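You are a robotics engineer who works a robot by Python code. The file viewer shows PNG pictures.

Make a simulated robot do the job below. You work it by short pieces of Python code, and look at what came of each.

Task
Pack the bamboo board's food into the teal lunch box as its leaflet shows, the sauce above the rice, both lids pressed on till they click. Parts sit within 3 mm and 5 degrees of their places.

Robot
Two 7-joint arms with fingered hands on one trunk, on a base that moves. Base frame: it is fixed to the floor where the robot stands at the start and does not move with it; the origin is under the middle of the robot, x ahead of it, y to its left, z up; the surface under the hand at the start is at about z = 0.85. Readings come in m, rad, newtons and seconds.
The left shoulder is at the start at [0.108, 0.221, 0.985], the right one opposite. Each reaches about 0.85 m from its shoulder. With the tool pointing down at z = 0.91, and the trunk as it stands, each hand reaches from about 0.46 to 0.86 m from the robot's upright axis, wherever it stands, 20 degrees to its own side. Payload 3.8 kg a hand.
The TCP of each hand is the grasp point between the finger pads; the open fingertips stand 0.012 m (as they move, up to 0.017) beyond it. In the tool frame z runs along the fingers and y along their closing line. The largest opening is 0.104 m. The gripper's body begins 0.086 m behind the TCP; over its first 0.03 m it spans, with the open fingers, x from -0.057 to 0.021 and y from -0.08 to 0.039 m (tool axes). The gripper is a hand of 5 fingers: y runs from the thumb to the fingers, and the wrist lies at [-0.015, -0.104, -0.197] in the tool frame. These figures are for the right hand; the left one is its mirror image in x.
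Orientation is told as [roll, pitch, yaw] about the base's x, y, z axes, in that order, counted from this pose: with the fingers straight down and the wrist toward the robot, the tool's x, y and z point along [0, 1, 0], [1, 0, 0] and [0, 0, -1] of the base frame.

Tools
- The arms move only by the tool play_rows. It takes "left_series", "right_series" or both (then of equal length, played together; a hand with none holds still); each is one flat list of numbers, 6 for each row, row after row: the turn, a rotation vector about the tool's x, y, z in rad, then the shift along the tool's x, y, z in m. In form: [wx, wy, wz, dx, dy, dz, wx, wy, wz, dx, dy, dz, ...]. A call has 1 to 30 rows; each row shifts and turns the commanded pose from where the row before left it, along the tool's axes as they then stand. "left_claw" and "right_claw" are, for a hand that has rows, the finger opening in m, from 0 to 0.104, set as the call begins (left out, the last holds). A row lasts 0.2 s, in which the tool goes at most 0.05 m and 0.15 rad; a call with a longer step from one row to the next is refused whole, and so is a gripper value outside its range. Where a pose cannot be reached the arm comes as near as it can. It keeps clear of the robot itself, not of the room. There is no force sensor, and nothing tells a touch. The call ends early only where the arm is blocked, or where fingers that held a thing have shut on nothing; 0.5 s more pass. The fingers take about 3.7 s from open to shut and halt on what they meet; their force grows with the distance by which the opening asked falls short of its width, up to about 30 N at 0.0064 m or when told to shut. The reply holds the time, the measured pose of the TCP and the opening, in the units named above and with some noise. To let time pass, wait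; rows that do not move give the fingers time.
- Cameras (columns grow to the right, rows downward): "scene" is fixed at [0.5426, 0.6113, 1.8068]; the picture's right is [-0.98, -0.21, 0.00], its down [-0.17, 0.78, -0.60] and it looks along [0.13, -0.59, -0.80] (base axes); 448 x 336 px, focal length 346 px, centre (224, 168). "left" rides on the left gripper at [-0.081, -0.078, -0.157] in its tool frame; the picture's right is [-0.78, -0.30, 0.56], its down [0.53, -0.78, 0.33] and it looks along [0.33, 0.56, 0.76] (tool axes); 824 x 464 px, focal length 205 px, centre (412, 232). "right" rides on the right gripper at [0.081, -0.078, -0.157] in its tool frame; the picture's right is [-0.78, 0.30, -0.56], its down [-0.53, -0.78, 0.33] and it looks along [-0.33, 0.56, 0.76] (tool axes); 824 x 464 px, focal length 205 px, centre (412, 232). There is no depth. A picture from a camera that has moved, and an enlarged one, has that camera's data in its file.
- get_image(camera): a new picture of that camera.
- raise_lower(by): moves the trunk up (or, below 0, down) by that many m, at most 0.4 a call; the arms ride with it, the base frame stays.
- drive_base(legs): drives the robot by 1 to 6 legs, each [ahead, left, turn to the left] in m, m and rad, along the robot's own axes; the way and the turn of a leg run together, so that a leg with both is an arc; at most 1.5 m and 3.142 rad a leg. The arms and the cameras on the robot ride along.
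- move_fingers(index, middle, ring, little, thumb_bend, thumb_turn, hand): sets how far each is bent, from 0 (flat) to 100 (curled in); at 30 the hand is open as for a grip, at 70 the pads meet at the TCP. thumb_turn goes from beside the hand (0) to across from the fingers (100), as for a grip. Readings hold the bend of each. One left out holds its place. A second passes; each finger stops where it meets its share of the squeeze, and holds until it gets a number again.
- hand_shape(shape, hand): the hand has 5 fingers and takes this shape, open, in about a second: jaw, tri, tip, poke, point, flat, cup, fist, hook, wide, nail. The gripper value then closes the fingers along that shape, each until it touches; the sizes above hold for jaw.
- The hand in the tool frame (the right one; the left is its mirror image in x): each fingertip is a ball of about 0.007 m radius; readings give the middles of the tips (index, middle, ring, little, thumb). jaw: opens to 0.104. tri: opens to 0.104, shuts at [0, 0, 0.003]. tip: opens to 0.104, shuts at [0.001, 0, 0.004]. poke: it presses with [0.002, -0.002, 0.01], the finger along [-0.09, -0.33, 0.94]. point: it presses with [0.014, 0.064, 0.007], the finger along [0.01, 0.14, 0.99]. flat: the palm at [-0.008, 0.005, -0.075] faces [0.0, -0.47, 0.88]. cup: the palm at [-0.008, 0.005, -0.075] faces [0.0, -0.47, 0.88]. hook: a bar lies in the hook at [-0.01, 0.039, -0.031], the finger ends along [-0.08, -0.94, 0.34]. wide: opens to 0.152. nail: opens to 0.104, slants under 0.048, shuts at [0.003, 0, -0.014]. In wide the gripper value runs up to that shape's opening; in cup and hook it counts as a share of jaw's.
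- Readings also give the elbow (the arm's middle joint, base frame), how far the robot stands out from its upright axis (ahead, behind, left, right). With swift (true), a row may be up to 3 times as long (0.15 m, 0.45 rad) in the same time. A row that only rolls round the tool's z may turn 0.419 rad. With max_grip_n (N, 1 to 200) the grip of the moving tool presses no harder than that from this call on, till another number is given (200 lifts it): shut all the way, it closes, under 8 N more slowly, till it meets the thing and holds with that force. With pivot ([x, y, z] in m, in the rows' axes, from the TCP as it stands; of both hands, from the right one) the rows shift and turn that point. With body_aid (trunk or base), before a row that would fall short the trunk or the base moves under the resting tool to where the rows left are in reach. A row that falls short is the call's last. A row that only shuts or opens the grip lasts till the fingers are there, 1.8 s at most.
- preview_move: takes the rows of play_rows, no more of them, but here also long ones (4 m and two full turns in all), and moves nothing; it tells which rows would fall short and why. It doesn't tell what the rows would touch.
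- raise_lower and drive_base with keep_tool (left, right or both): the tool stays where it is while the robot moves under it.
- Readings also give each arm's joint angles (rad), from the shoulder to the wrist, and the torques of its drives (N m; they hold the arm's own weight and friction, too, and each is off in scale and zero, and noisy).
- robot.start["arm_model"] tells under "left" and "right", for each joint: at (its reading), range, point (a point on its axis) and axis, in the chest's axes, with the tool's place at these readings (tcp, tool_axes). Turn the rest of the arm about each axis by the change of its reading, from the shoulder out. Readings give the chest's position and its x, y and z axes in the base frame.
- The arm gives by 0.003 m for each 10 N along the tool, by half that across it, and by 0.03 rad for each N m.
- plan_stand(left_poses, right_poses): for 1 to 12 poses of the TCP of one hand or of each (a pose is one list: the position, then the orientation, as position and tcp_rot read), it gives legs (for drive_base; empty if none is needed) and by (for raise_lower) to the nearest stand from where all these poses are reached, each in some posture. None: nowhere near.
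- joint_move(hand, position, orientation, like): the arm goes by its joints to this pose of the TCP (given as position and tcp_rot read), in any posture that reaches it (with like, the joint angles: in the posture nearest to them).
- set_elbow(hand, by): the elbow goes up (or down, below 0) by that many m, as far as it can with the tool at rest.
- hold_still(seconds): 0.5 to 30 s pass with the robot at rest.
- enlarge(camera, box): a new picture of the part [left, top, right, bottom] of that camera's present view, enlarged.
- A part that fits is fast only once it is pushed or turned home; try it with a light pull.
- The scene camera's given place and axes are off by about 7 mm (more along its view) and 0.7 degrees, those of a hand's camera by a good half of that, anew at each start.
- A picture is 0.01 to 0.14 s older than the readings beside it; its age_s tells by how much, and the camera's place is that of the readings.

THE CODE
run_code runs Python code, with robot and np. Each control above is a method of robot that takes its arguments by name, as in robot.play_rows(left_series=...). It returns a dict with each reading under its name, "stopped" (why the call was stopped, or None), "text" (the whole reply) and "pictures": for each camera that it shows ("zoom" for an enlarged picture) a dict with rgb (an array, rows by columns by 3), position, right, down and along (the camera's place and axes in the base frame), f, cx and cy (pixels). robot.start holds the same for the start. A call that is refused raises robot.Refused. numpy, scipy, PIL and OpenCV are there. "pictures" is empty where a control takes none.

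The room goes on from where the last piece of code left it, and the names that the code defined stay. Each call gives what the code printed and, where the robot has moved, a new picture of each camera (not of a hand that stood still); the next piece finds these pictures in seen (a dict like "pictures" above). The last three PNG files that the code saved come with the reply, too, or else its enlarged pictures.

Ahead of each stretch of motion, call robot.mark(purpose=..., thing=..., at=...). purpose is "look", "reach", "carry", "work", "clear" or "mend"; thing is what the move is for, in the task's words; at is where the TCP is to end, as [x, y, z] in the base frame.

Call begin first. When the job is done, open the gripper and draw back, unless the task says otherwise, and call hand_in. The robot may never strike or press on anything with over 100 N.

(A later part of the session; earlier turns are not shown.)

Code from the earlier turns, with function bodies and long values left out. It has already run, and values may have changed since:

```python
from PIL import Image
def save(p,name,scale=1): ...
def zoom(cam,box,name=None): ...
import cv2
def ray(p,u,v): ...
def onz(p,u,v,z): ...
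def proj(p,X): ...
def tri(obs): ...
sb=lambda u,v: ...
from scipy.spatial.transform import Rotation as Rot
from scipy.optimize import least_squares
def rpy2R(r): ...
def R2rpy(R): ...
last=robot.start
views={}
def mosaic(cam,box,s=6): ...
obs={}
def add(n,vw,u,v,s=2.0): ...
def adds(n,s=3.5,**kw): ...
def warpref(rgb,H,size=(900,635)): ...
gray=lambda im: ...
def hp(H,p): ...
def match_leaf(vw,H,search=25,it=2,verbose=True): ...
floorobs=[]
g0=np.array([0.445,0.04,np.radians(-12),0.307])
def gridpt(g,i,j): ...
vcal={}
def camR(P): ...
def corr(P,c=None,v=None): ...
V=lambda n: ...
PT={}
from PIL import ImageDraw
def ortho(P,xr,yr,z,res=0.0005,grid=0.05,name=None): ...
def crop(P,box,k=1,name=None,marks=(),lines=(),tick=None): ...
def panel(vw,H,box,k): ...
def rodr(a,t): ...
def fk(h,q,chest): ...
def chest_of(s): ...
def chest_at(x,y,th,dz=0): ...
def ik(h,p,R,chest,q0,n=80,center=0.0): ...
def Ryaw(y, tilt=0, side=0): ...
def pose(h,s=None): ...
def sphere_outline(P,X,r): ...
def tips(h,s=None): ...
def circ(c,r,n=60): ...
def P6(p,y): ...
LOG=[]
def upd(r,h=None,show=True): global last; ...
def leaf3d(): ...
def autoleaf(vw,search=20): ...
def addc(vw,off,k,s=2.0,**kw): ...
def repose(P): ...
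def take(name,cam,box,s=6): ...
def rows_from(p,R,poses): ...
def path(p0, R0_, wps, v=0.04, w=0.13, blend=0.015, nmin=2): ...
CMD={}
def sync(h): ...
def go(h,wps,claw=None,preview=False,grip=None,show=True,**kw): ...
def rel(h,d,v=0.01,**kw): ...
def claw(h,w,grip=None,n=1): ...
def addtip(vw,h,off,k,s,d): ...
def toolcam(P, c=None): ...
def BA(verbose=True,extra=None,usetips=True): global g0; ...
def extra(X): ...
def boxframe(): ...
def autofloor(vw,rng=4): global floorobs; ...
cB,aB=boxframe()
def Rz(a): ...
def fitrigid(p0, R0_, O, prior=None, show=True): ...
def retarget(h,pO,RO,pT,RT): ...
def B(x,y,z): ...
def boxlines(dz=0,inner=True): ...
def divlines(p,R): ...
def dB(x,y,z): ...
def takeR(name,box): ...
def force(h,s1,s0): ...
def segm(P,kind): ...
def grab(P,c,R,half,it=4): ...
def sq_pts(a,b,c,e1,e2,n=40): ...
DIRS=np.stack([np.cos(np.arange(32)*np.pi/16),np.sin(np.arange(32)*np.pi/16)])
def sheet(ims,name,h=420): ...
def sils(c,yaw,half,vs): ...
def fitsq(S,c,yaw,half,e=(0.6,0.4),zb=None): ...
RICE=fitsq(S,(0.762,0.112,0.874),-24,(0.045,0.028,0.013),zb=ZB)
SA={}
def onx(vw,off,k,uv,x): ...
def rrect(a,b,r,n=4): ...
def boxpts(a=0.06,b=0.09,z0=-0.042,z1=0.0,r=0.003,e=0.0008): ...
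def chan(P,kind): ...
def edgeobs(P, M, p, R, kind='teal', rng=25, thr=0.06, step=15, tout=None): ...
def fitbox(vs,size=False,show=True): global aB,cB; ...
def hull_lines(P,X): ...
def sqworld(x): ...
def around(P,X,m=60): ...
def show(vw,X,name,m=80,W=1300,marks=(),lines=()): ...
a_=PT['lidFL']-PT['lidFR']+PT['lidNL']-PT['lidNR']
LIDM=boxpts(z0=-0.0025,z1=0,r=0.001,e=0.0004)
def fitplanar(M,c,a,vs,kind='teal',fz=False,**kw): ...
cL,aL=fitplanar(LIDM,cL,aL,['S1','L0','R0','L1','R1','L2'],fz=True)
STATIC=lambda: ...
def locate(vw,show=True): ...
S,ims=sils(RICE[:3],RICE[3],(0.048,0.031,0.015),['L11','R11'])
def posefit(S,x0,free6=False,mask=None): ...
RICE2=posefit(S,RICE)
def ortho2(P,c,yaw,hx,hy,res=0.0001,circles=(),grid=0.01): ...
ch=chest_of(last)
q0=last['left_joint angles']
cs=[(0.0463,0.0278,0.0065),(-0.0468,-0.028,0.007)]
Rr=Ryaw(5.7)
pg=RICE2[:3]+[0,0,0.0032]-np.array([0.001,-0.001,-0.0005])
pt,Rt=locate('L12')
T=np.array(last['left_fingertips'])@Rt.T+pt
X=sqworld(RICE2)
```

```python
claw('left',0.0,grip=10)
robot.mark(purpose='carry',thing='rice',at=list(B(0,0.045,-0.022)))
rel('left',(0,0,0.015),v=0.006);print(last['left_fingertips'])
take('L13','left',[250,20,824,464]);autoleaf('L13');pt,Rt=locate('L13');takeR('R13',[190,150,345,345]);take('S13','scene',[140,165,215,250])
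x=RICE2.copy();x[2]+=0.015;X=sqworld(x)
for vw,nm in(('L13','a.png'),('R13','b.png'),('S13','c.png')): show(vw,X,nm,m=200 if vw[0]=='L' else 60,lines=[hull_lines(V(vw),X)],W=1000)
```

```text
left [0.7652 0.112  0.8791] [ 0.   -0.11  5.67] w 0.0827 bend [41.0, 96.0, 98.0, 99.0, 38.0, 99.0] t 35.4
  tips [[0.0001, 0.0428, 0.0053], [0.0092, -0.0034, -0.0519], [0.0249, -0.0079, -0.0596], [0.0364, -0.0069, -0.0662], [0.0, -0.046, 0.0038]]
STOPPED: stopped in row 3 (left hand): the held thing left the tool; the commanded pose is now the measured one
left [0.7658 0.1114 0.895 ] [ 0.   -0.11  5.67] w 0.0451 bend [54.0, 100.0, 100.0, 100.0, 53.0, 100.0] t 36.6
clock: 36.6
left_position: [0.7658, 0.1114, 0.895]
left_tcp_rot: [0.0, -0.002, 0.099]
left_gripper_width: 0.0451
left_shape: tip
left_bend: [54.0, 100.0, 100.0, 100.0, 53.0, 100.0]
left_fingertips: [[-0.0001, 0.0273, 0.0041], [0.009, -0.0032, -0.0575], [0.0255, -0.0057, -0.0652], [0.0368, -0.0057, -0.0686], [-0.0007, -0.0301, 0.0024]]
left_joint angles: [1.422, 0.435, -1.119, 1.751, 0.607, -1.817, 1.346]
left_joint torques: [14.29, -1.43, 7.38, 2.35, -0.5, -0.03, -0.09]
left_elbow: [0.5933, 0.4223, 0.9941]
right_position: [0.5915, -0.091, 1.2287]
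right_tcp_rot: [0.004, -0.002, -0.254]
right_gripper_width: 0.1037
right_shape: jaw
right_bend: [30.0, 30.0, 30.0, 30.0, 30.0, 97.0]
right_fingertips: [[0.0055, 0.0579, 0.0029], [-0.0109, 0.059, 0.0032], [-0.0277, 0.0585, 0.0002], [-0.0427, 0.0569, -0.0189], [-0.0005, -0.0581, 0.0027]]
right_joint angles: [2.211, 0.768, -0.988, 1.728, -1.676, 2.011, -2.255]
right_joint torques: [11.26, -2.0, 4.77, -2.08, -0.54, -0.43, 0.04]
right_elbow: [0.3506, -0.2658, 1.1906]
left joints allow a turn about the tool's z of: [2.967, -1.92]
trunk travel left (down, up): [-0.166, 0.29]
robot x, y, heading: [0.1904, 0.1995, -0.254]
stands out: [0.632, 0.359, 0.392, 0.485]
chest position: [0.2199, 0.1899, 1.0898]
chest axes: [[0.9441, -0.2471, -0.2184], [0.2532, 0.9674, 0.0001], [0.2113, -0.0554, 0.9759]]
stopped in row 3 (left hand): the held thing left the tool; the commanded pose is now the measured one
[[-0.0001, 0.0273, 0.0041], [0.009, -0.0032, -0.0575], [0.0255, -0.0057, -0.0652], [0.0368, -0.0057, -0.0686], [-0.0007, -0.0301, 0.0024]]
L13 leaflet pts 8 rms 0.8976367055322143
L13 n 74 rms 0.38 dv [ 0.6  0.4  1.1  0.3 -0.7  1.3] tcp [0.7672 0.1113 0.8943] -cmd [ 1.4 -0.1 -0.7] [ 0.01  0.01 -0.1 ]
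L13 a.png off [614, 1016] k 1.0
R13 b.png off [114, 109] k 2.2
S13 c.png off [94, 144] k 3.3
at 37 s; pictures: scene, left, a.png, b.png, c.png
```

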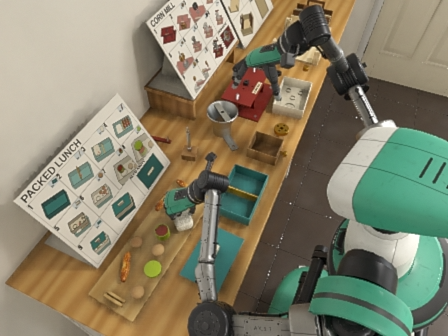

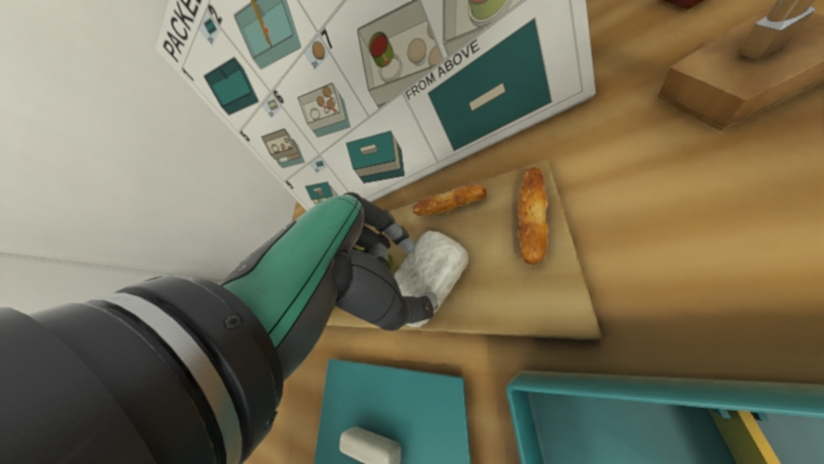

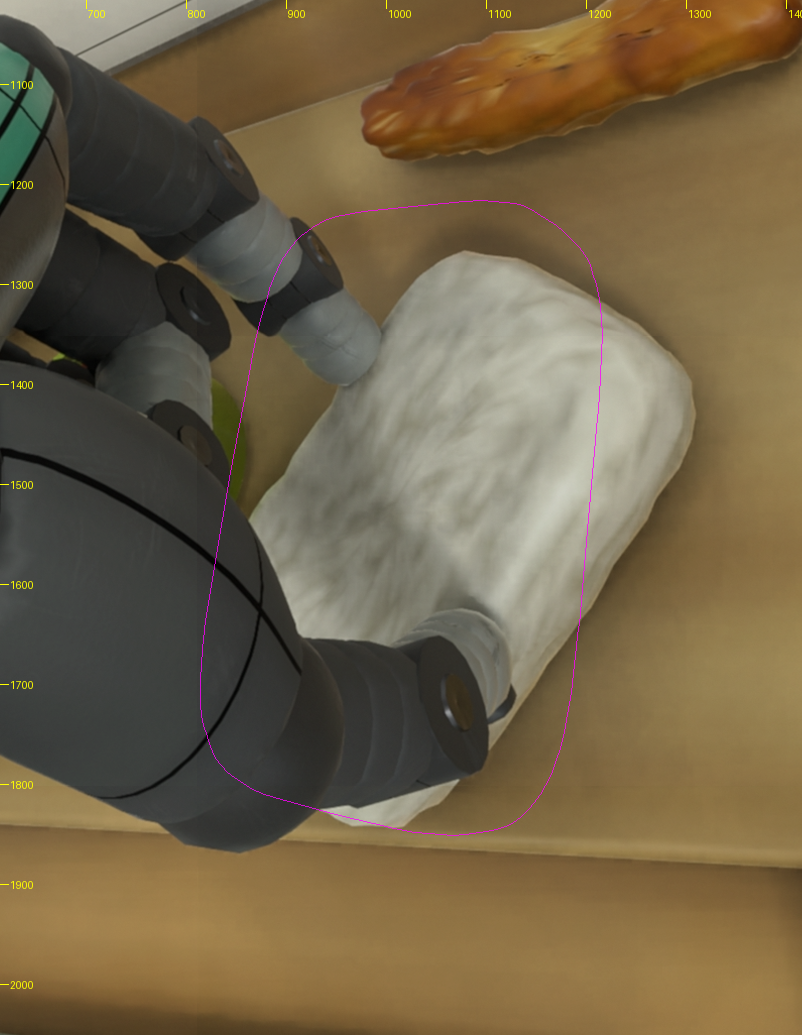

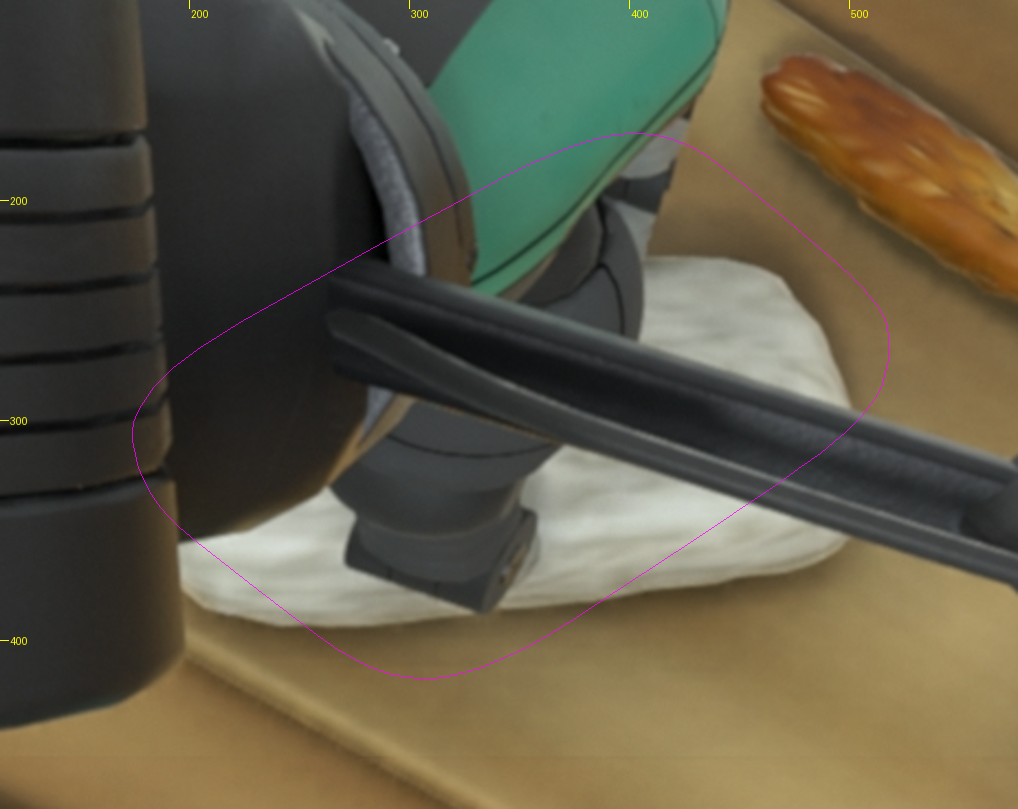

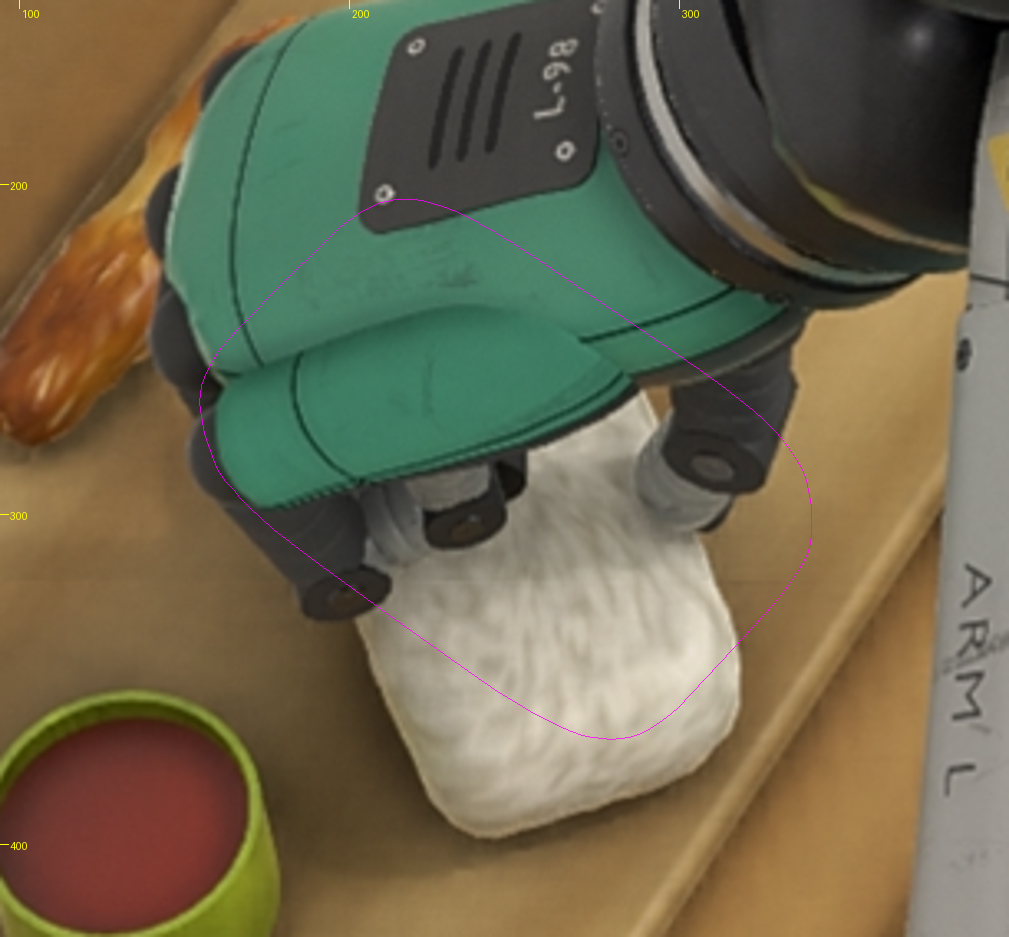

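```python
def edgefit(x0,O,free6=False):
    # O: (view,off,k,[outline points])
    M=sq_pts(*x0[4:9]);OO=[(V(v),np.array(off)+np.array(u)/k) for v,off,k,u in O]
    def res(d):
        X=M@(Rot.from_rotvec(d[3:]*20).as_matrix()@Rz(x0[3])).T+x0[:3]+d[:3];r=[]
        DD=np.stack([np.cos(np.arange(180)*np.pi/90),np.sin(np.arange(180)*np.pi/90)])
        for P,u in OO: r.append((u@DD-(proj(P,X)@DD).max(0)).max(1))
        return np.concatenate(r+[d[2:5]/(0.003 if free6 else 1e-6)])
    s=least_squares(res,np.zeros(6),x_scale=0.001,loss='soft_l1',f_scale=2.5,diff_step=None);x=x0.copy();x[:3]+=s.x[:3];x[3]+=np.degrees(s.x[5]*20)
    print('pose',x[:4],'tilt',np.degrees(s.x[3:5]*20).round(1),'res',s.fun.round(0));return x
x=RICE2.copy();x[3]=-58
RICE3=edgefit(x,[('L13',(614,1016),1.0,[(252,515),(330,402),(385,325),(420,275),(467,251),(530,262),(620,313),(675,358),(695,410),(680,470),(620,552),(540,682),(445,803),(400,826)]),
('R13',(114,109),2.2,[(660,257),(760,266),(815,320),(845,400),(820,563),(700,590),(550,604),(400,622),(280,626),(205,608)]),
('S13',(94,144),3.3,[(362,640),(400,730),(440,810),(490,837),(600,810),(700,770),(738,710),(730,610),(708,550),(650,410)])])
ch=chest_of(last);q0=last['left_joint angles']
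for k,p,y in [('rice',RICE3[:3],RICE3[3]+90),('rice',RICE3[:3],RICE3[3]-90),('riceU',RICE3[:3]+[0,0,.05],RICE3[3]-90),('riceB',B(0,0.045,0),78),('riceBU',B(0,0.045,0.04),78)]:
    q,e,mg,Ps=ik('left',np.array(p),Ryaw(y),ch,q0,center=0.2);print(k,y,round(e,4),round(mg,2),q,Ps[3])
for s in LOG[-9:]: print(s['clock'],s['left_gripper_width'],s['left_joint torques'],s['left_position'])
```

```text
pose [  0.7641   0.1147   0.8751 -58.0312] tilt [-0.  0.] res [-11. -13. -13.  -7.  -9.  -2.   4.   3.  -1.  -2. -11.  -2.  -0.  -4.  -5.  -3.  -4.  -1.  -0.  -1.  -2.  -1.  -2.  -3.  -4.  -6.  -4.  -1.   0.
  -1.  -1.   1.  -0.  -2.  -0.  -0.   0.]
rice 31.968836538438772 0.0 0.32 [ 1.9759  0.3384 -1.8164  1.5814  1.1693 -1.6826  2.0406] [0.6032 0.3904 1.1268]
rice -148.03116346156122 0.0 0.22 [ 1.672   0.245  -1.3123  0.775   1.9648 -1.7823 -1.7269] [0.6038 0.3625 1.0545]
riceU -148.03116346156122 0.0 0.17 [ 1.7614  0.2382 -1.3195  0.7599  2.0217 -1.8398 -1.6853] [0.6048 0.3602 1.0802]
riceB 78 0.0 0.08 [ 2.2697 -0.1959 -2.0476  1.345   2.0644 -1.8188  2.9237] [0.5399 0.2494 1.199 ]
riceBU 78 0.0 0.12 [ 2.358  -0.1901 -2.0319  1.3308  2.1255 -1.862   2.8794] [0.5294 0.2536 1.2217]
23.1 0.0657 [16.72, -1.16, 6.91, 3.09, 0.68, 0.4, -0.04] [0.7657, 0.1087, 0.9148]
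24.1 0.0657 [15.97, -0.44, 6.89, 3.42, 0.71, 0.43, -0.12] [0.7658, 0.1079, 0.8908]
25.6 0.044 [16.01, -0.35, 6.72, 3.42, 0.63, 0.31, -0.07] [0.7658, 0.1077, 0.8918]
26.7 0.0329 [16.45, -0.42, 7.03, 3.26, 0.62, 0.24, -0.08] [0.7657, 0.1075, 0.9005]
29.7 0.0966 [14.95, -0.61, 8.11, 2.77, -0.17, 0.64, -0.04] [0.7639, 0.1063, 0.9142]
30.6 0.0991 [14.28, -0.03, 8.22, 2.62, -0.11, 0.69, -0.07] [0.7639, 0.1061, 0.9146]
33.9 0.0991 [14.7, -1.12, 7.85, 2.46, -0.59, 0.15, -0.09] [0.7659, 0.1127, 0.8791]
35.4 0.0827 [13.91, -0.93, 7.16, 2.73, -0.48, 0.06, -0.11] [0.7652, 0.112, 0.8791]
36.6 0.0451 [14.29, -1.43, 7.38, 2.35, -0.5, -0.03, -0.09] [0.7658, 0.1114, 0.895]
at 37 s; pictures: none, as the robot has not moved
```

```python
robot.mark(purpose='mend',thing='rice',at=[0.764,0.114,0.878])
Rr=Ryaw(32);p,R=CMD['left'];pg=np.array([0.7638,0.1142,0.8782])-np.array([0.001,0,-0.0005])
go('left',[(p+[0,0,0.010],Ryaw(10)),((pg[0],pg[1],0.913),Rr)],claw=0.075,blend=0.005)
r=upd(robot.hand_shape(shape='tri',hand='left'),'left')
go('left',[(pg,Rr)],claw=0.068,v=0.007)
take('L14','left',[250,20,824,464]);autoleaf('L14');pt,Rt=locate('L14')
T=np.array(last['left_fingertips'])@Rt.T+pt
print('tips in rice frame',(T[[0,1,4]]-RICE3[:3])@Rz(RICE3[3])*1000)
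X=sqworld(RICE3);show('L14',X,'a.png',m=200,lines=[hull_lines(V('L14'),X)],W=1100)
```

```text
left [0.7629 0.1152 0.9138] [-0.11 -0.11 31.97] w 0.0735 bend [41.0, 93.0, 95.0, 96.0, 42.0, 99.0] t 38.4
  rows 7 err mm [0.1 1.  0.8] deg [-0.04 -0.16 -0.03] tq [15.21, -0.66, 8.11, 1.29, -0.52, -0.32, -0.1]
left [0.7629 0.1154 0.9141] [ 0.   -0.11 31.86] w 0.0997 bend [31.0, 34.0, 95.0, 96.0, 30.0, 97.0] t 39.3
left [0.7643 0.1134 0.8788] [ 0.   -0.11 31.86] w 0.0715 bend [44.0, 44.0, 95.0, 96.0, 42.0, 99.0] t 41.0
  rows 6 err mm [ 1.5 -0.8  0.1] deg [ 0.06 -0.1  -0.14] tq [14.63, -0.36, 8.11, 0.81, -0.65, -0.23, -0.07]
L14 leaflet pts 5 rms 0.20654014143680402
L14 n 59 rms 0.26 dv [-0.1  1.   1.1 -0.3 -0.9  0.5] tcp [0.765  0.1139 0.8787] -cmd [ 2.2 -0.3  0. ] [ 0.02 -0.07 -0.21]
tips in rice frame [[  8.8821  40.9044  -0.6753]
 [ -8.418   40.9573  -0.1803]
 [  0.6292 -40.871   -0.2796]]
L14 a.png off [539, 1033] k 1.1
at 41 s; pictures: scene, left, a.png
```

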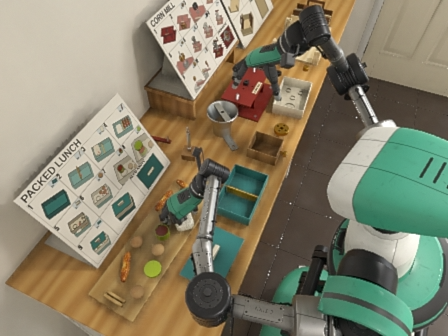

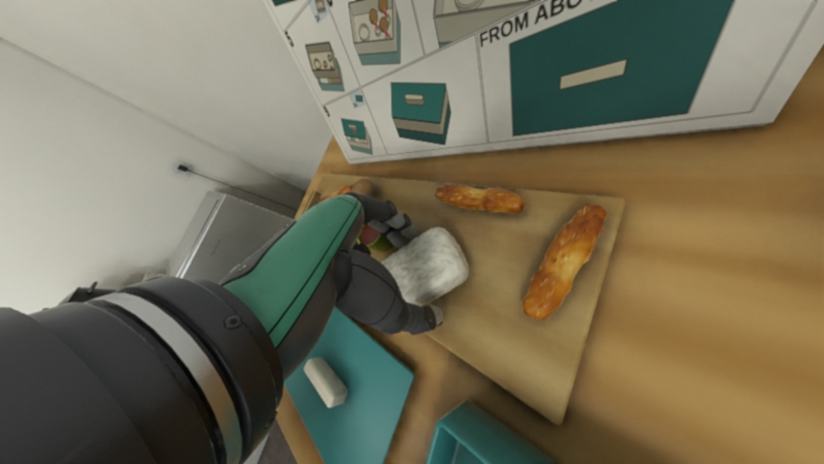

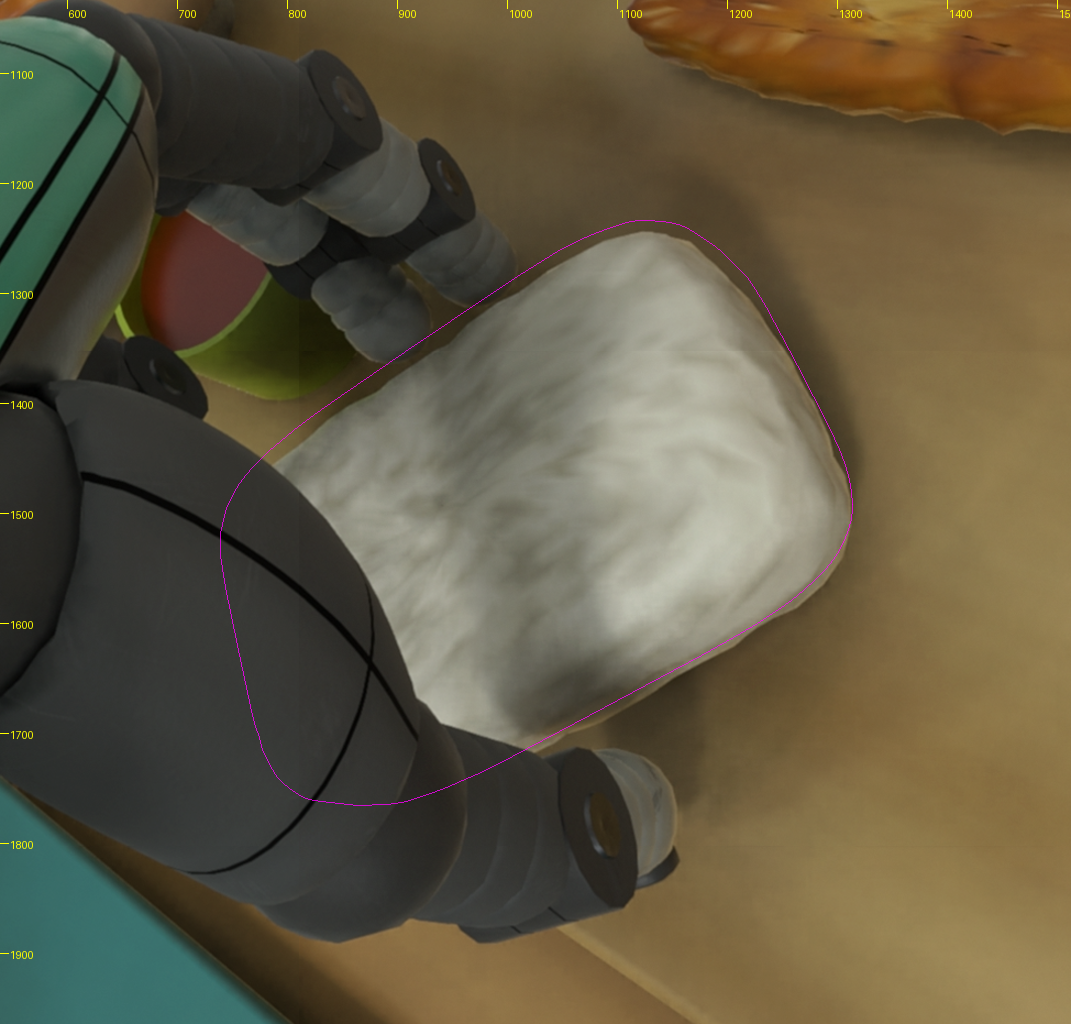

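```python
claw('left',0.0,grip=12)
take('L15','left',[340,170,560,380]);show('L15',X,'a.png',m=150,lines=[hull_lines(V('L15'),X)],W=900)
```

```text
left [0.7643 0.1138 0.8797] [-0.11 -0.11 31.86] w 0.0376 bend [58.0, 58.0, 100.0, 100.0, 55.0, 100.0] t 43.6
  tips [[-0.0087, 0.0237, 0.0047], [0.0089, 0.023, 0.0033], [0.0246, -0.0063, -0.0651], [0.0364, -0.0073, -0.0701], [-0.0002, -0.0315, 0.0032]]
L15 a.png off [53, 178] k 1.0
at 44 s; pictures: scene, left, a.png
```

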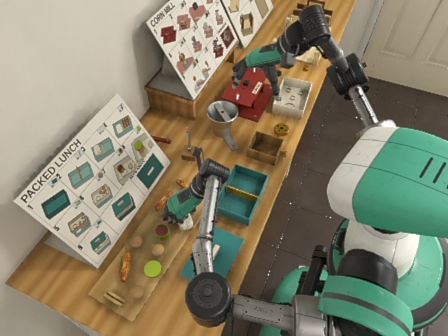

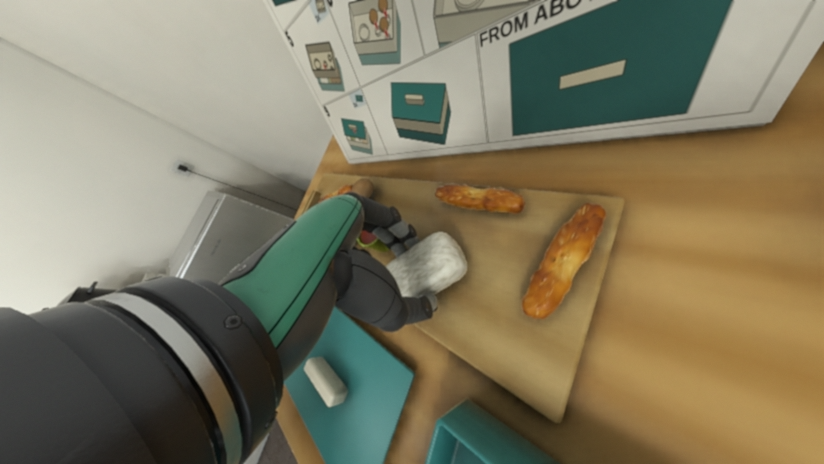

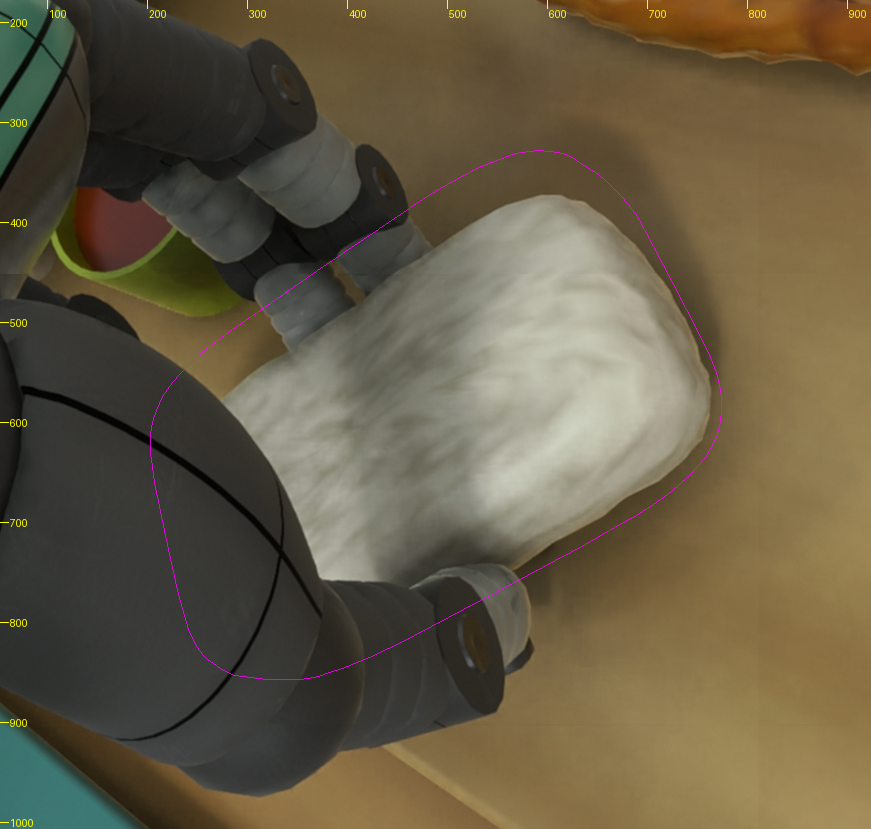

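```python
takeR('R15',[190,150,345,345]);take('S15','scene',[140,165,215,250])
for vw,nm in(('R15','b.png'),('S15','c.png')): show(vw,X,nm,m=60,lines=[hull_lines(V(vw),X)],W=1000)
sheet([views['L14']['rgb'][1150:1850,700:1400],views['L15']['rgb'][250:950,160:860]],'a.png',880)
```

```text
R15 b.png off [98, 160] k 2.1
S15 c.png off [119, 159] k 3.3
at 44 s; pictures: b.png, c.png, a.png
```

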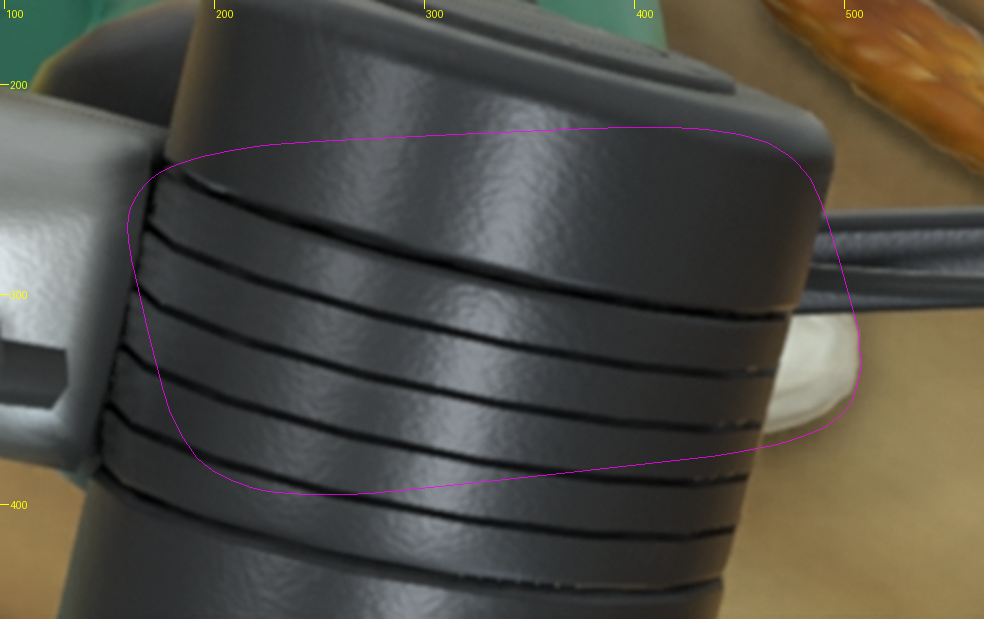

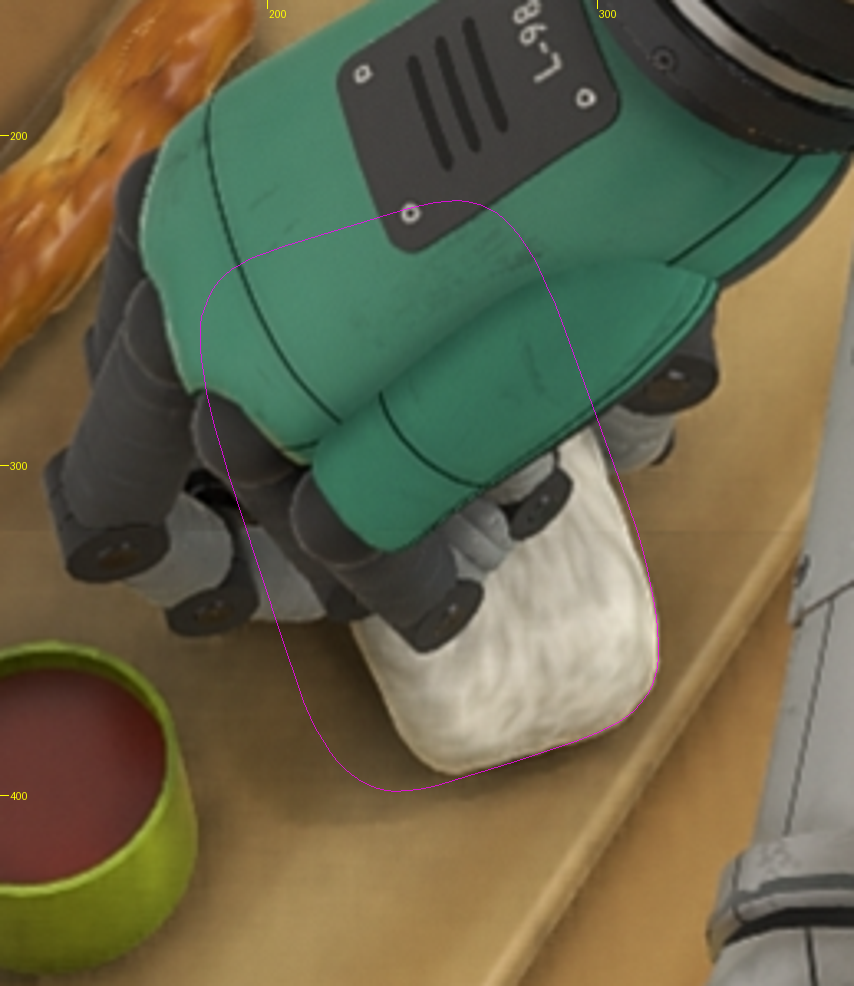

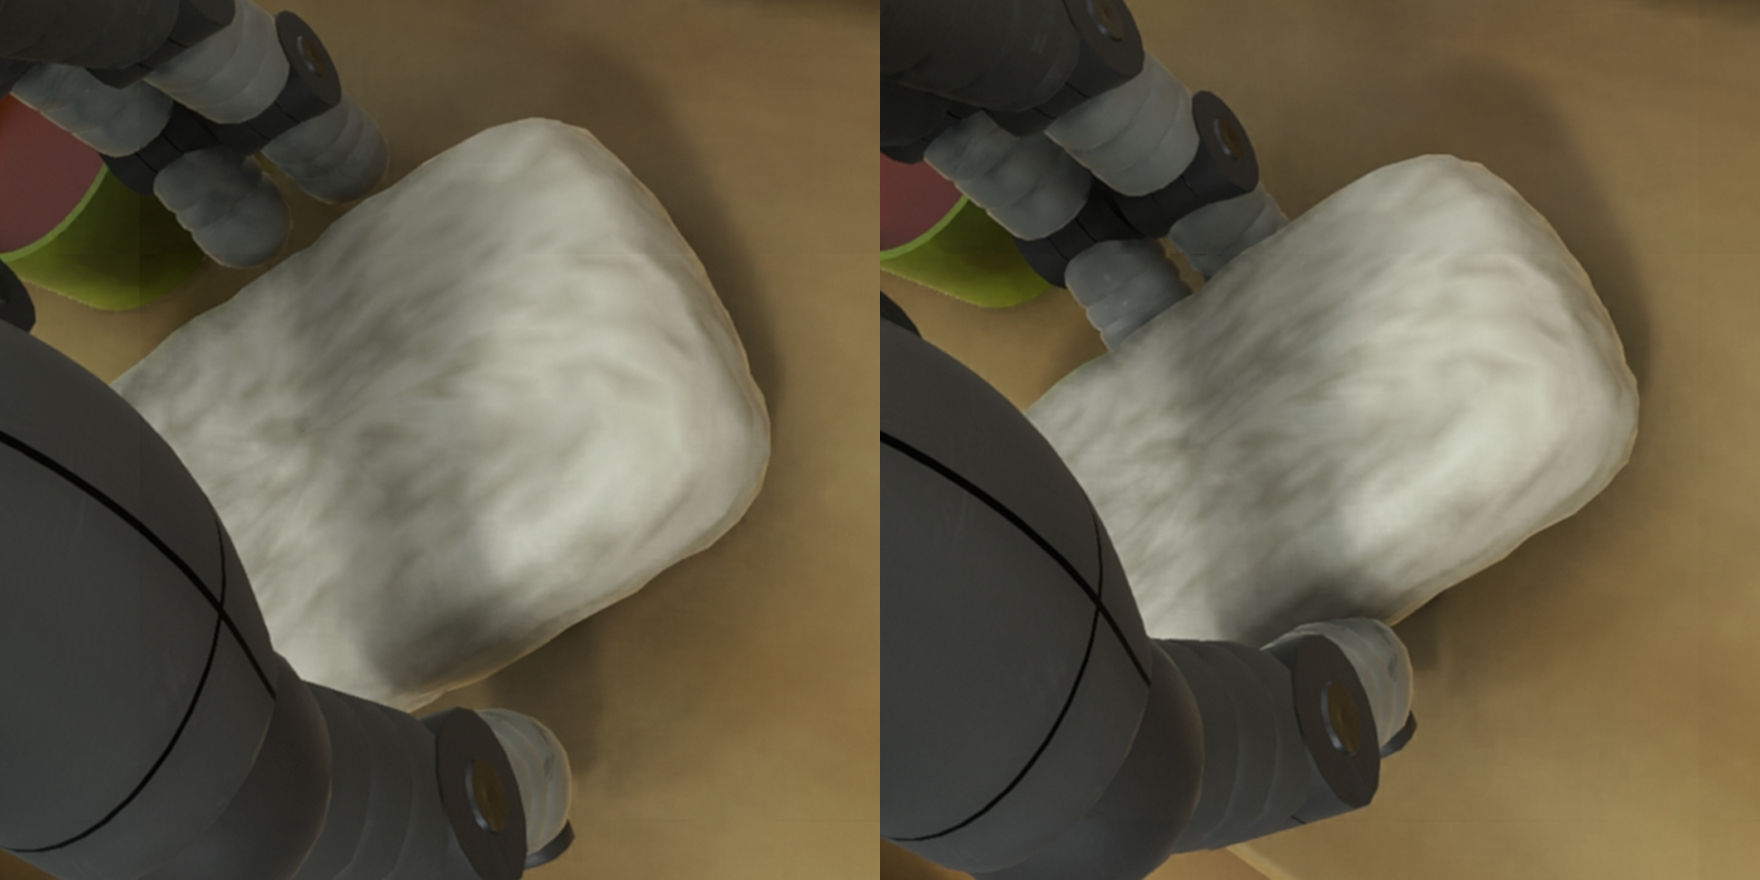

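```python
robot.mark(purpose='carry',thing='rice',at=list(B(0,0.044,-0.005)))
p,R=CMD['left'];Rb=Ryaw(aB-90+0.2)
go('left',[(p+[0,0,0.03],R,0.01),(p+[-0.01,-0.005,0.05],Ryaw(22)),(B(0,0.042,0.030)-[0.001,0.0015,0],Rb)],grip=5,blend=0.01)
print(last['left_fingertips'])
take('L16','left',[250,20,700,464]);pt,Rt=locate('L16');takeR('R16',[190,200,345,345]);take('S16','scene',[200,150,280,230])
x=RICE3.copy();x[:3]=pt+Rt@[0,-0.002,0.004];x[3]=aB;X=sqworld(x)
for vw,nm in(('L16','a.png'),('R16','b.png'),('S16','c.png')): show(vw,X,nm,m=350 if vw[0]=='L' else 100,lines=[hull_lines(V(vw),X)],W=1100)
```

```text
left [0.6051 0.0337 0.9262] [  -0.23    0.11 -101.76] w 0.0357 bend [57.0, 58.0, 100.0, 100.0, 54.0, 100.0] t 48.9
  rows 24 err mm [ 0.8 -0.   0.7] deg [ 0.16  0.2  -0.08] tq [13.54, -1.18, 9.41, 0.6, 0.37, 0.73, -0.03]
[[-0.0087, 0.0237, 0.0047], [0.0095, 0.0228, 0.0047], [0.0242, -0.005, -0.0648], [0.0361, -0.006, -0.0695], [-0.0002, -0.0315, 0.0032]]
L16 n 80 rms 0.53 dv [-0.6 -1.7 -0.2  1.2 -0.8  0. ] tcp [0.6038 0.0335 0.9259] -cmd [-0.5 -0.2  0.3] [0.08 0.1  0.  ]
L16 a.png off [397, 889] k 0.9
R16 b.png off [111, 219] k 2.0
S16 c.png off [30, 104] k 2.8
at 49 s; pictures: scene, left, a.png, b.png, c.png
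```

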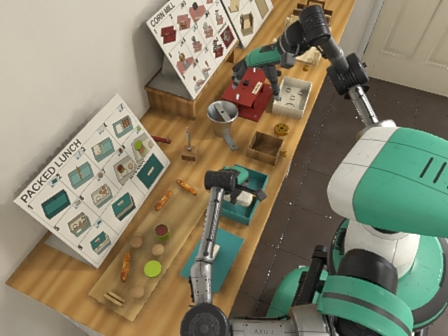

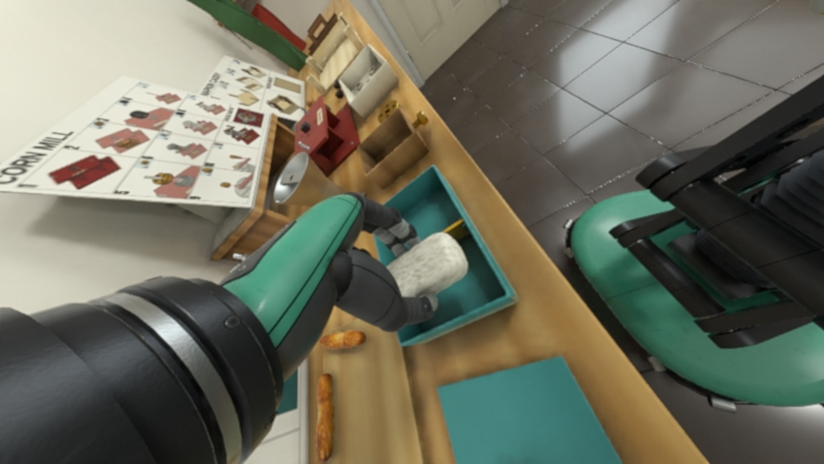

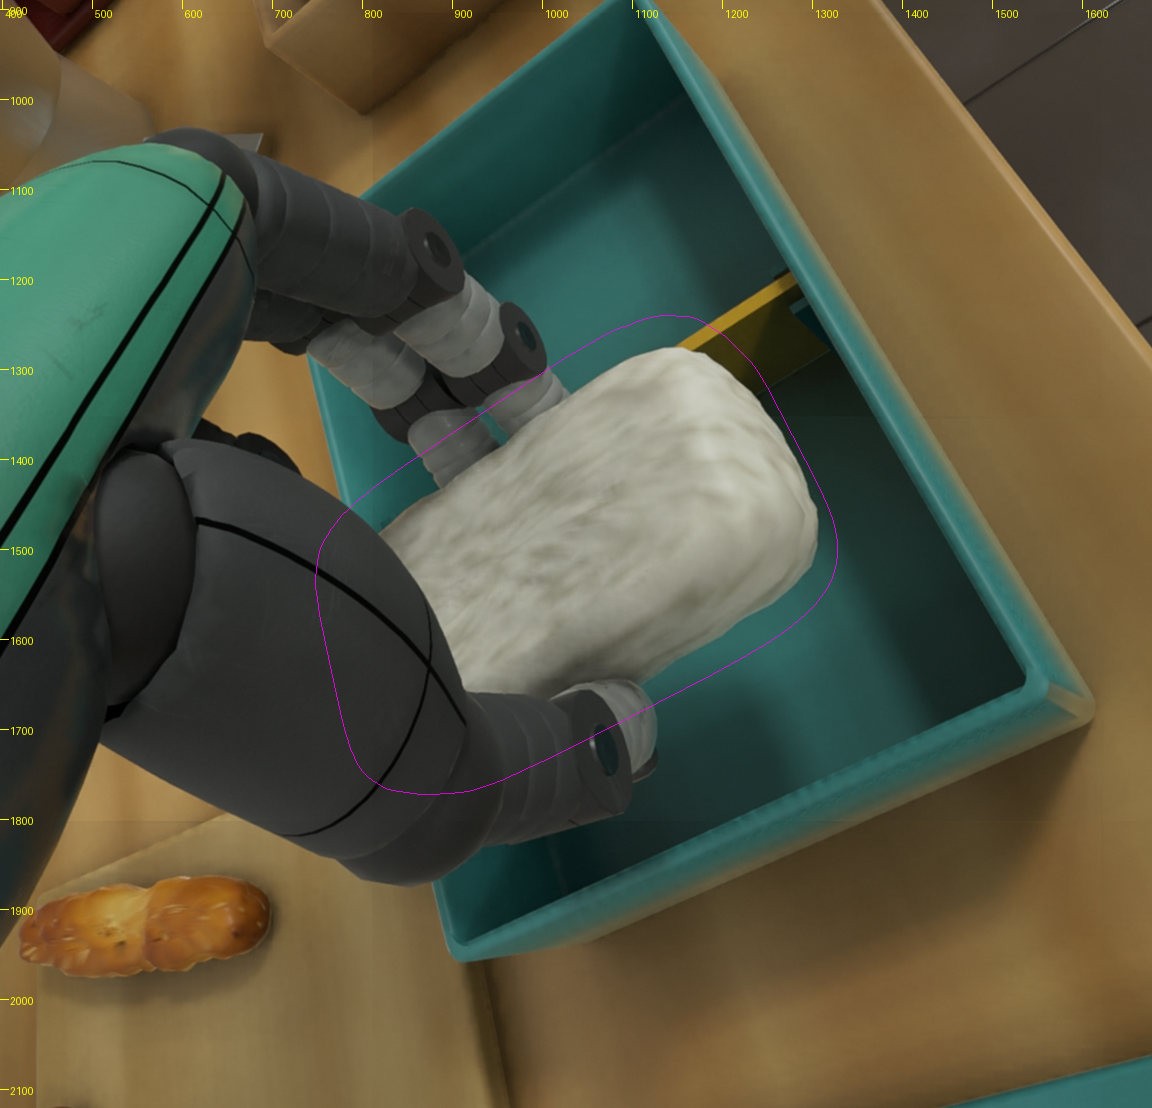

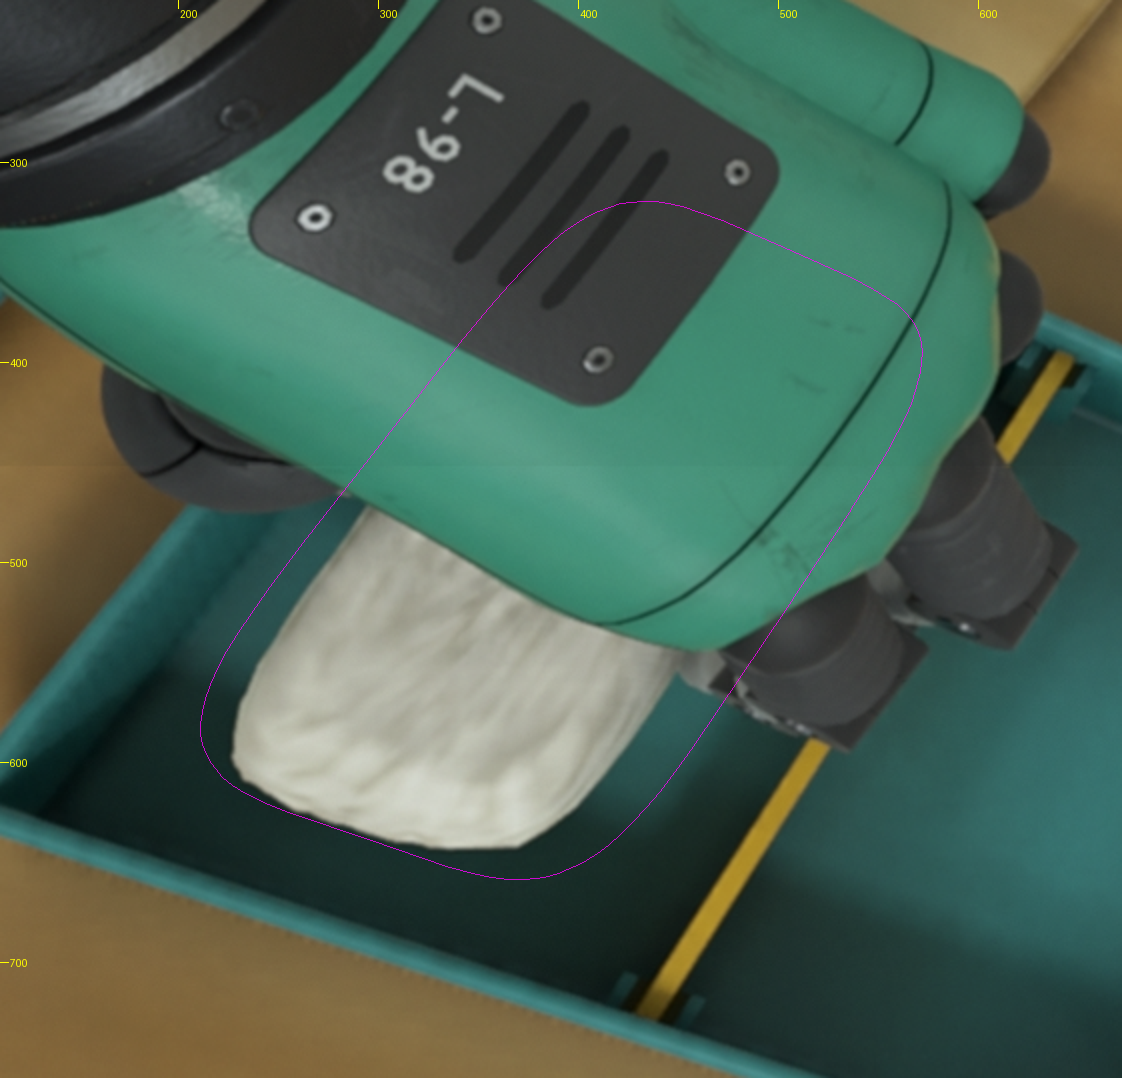

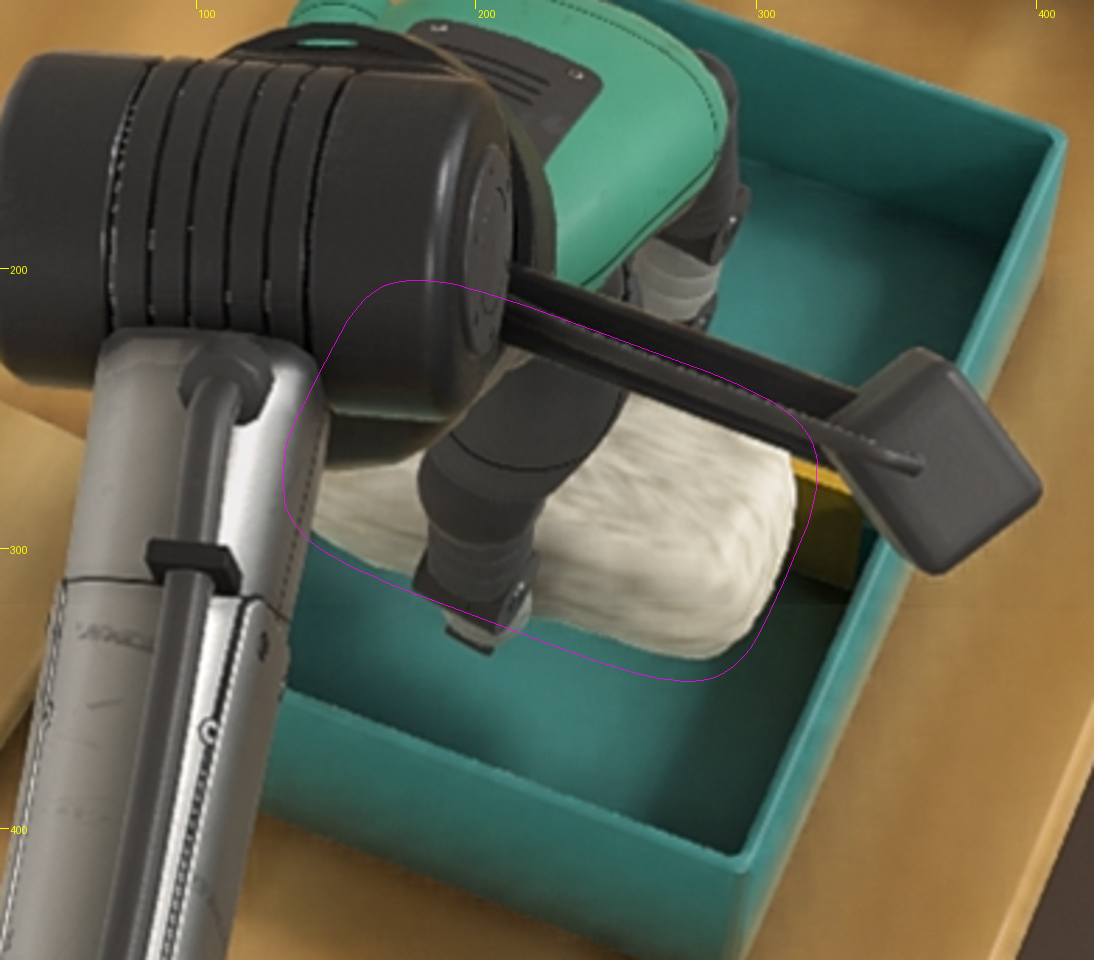

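```python
p,R=CMD['left']
go('left',[(p+dB(0,0.0030,-0.012),R),(p+dB(0,0.0033,-0.0315),R)],v=0.008,blend=0.005)
take('L17','left',[250,100,700,464]);pt,Rt=locate('L17');print('tcp in box',Rz(aB).T@(pt-cB)*1000)
robot.mark(purpose='clear',thing='rice',at=list(B(0,0.044,0.03)))
claw('left',0.053)
take('L18','left',[250,100,700,464]);pt,Rt=locate('L18');takeR('R18',[190,200,345,345]);take('S18','scene',[200,150,280,230])
x=RICE3.copy();x[:3]=B(0,0.045,-0.0395+0.0137);x[3]=aB;RT_=x;X=sqworld(x)
for vw,nm in(('L18','a.png'),('R18','b.png'),('S18','c.png')): show(vw,X,nm,m=350 if vw[0]=='L' else 100,lines=[hull_lines(V(vw),X)],W=1100)
```

```text
left [0.6033 0.0375 0.8953] [  -0.29    0.11 -101.76] w 0.0372 bend [58.0, 59.0, 100.0, 100.0, 54.0, 100.0] t 50.2
  rows 5 err mm [-1.7  0.6  1.3] deg [ 0.17  0.26 -0.08] tq [14.02, -0.46, 9.22, 1.17, 0.44, 0.91, -0.12]
L17 n 67 rms 0.36 dv [-0.4 -0.4  0.2  0.1  0.6  1.6] tcp [0.6042 0.0369 0.8937] -cmd [-0.8 -0.1 -0.4] [ 0.17  0.21 -0.08]
tcp in box [-1.4308 43.4037 -1.8941]
left [0.6048 0.0369 0.8955] [  -0.23    0.11 -101.76] w 0.0544 bend [50.0, 50.0, 95.0, 96.0, 50.0, 100.0] t 52.3
  tips [[-0.008, 0.0338, 0.0041], [0.0071, 0.033, 0.0043], [0.0256, -0.0065, -0.056], [0.0362, -0.0075, -0.0617], [-0.0003, -0.0374, 0.0028]]
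L18 n 65 rms 0.88 dv [ 1.  -0.8 -0.4  0.6 -1.  -0.8] tcp [0.6034 0.0368 0.8962] -cmd [-1.6 -0.2  2.2] [ 0.07  0.15 -0.05]
L18 a.png off [474, 464] k 0.9
R18 b.png off [127, 251] k 2.1
S18 c.png off [26, 162] k 2.9
at 52 s; pictures: scene, left, a.png, b.png, c.png
```

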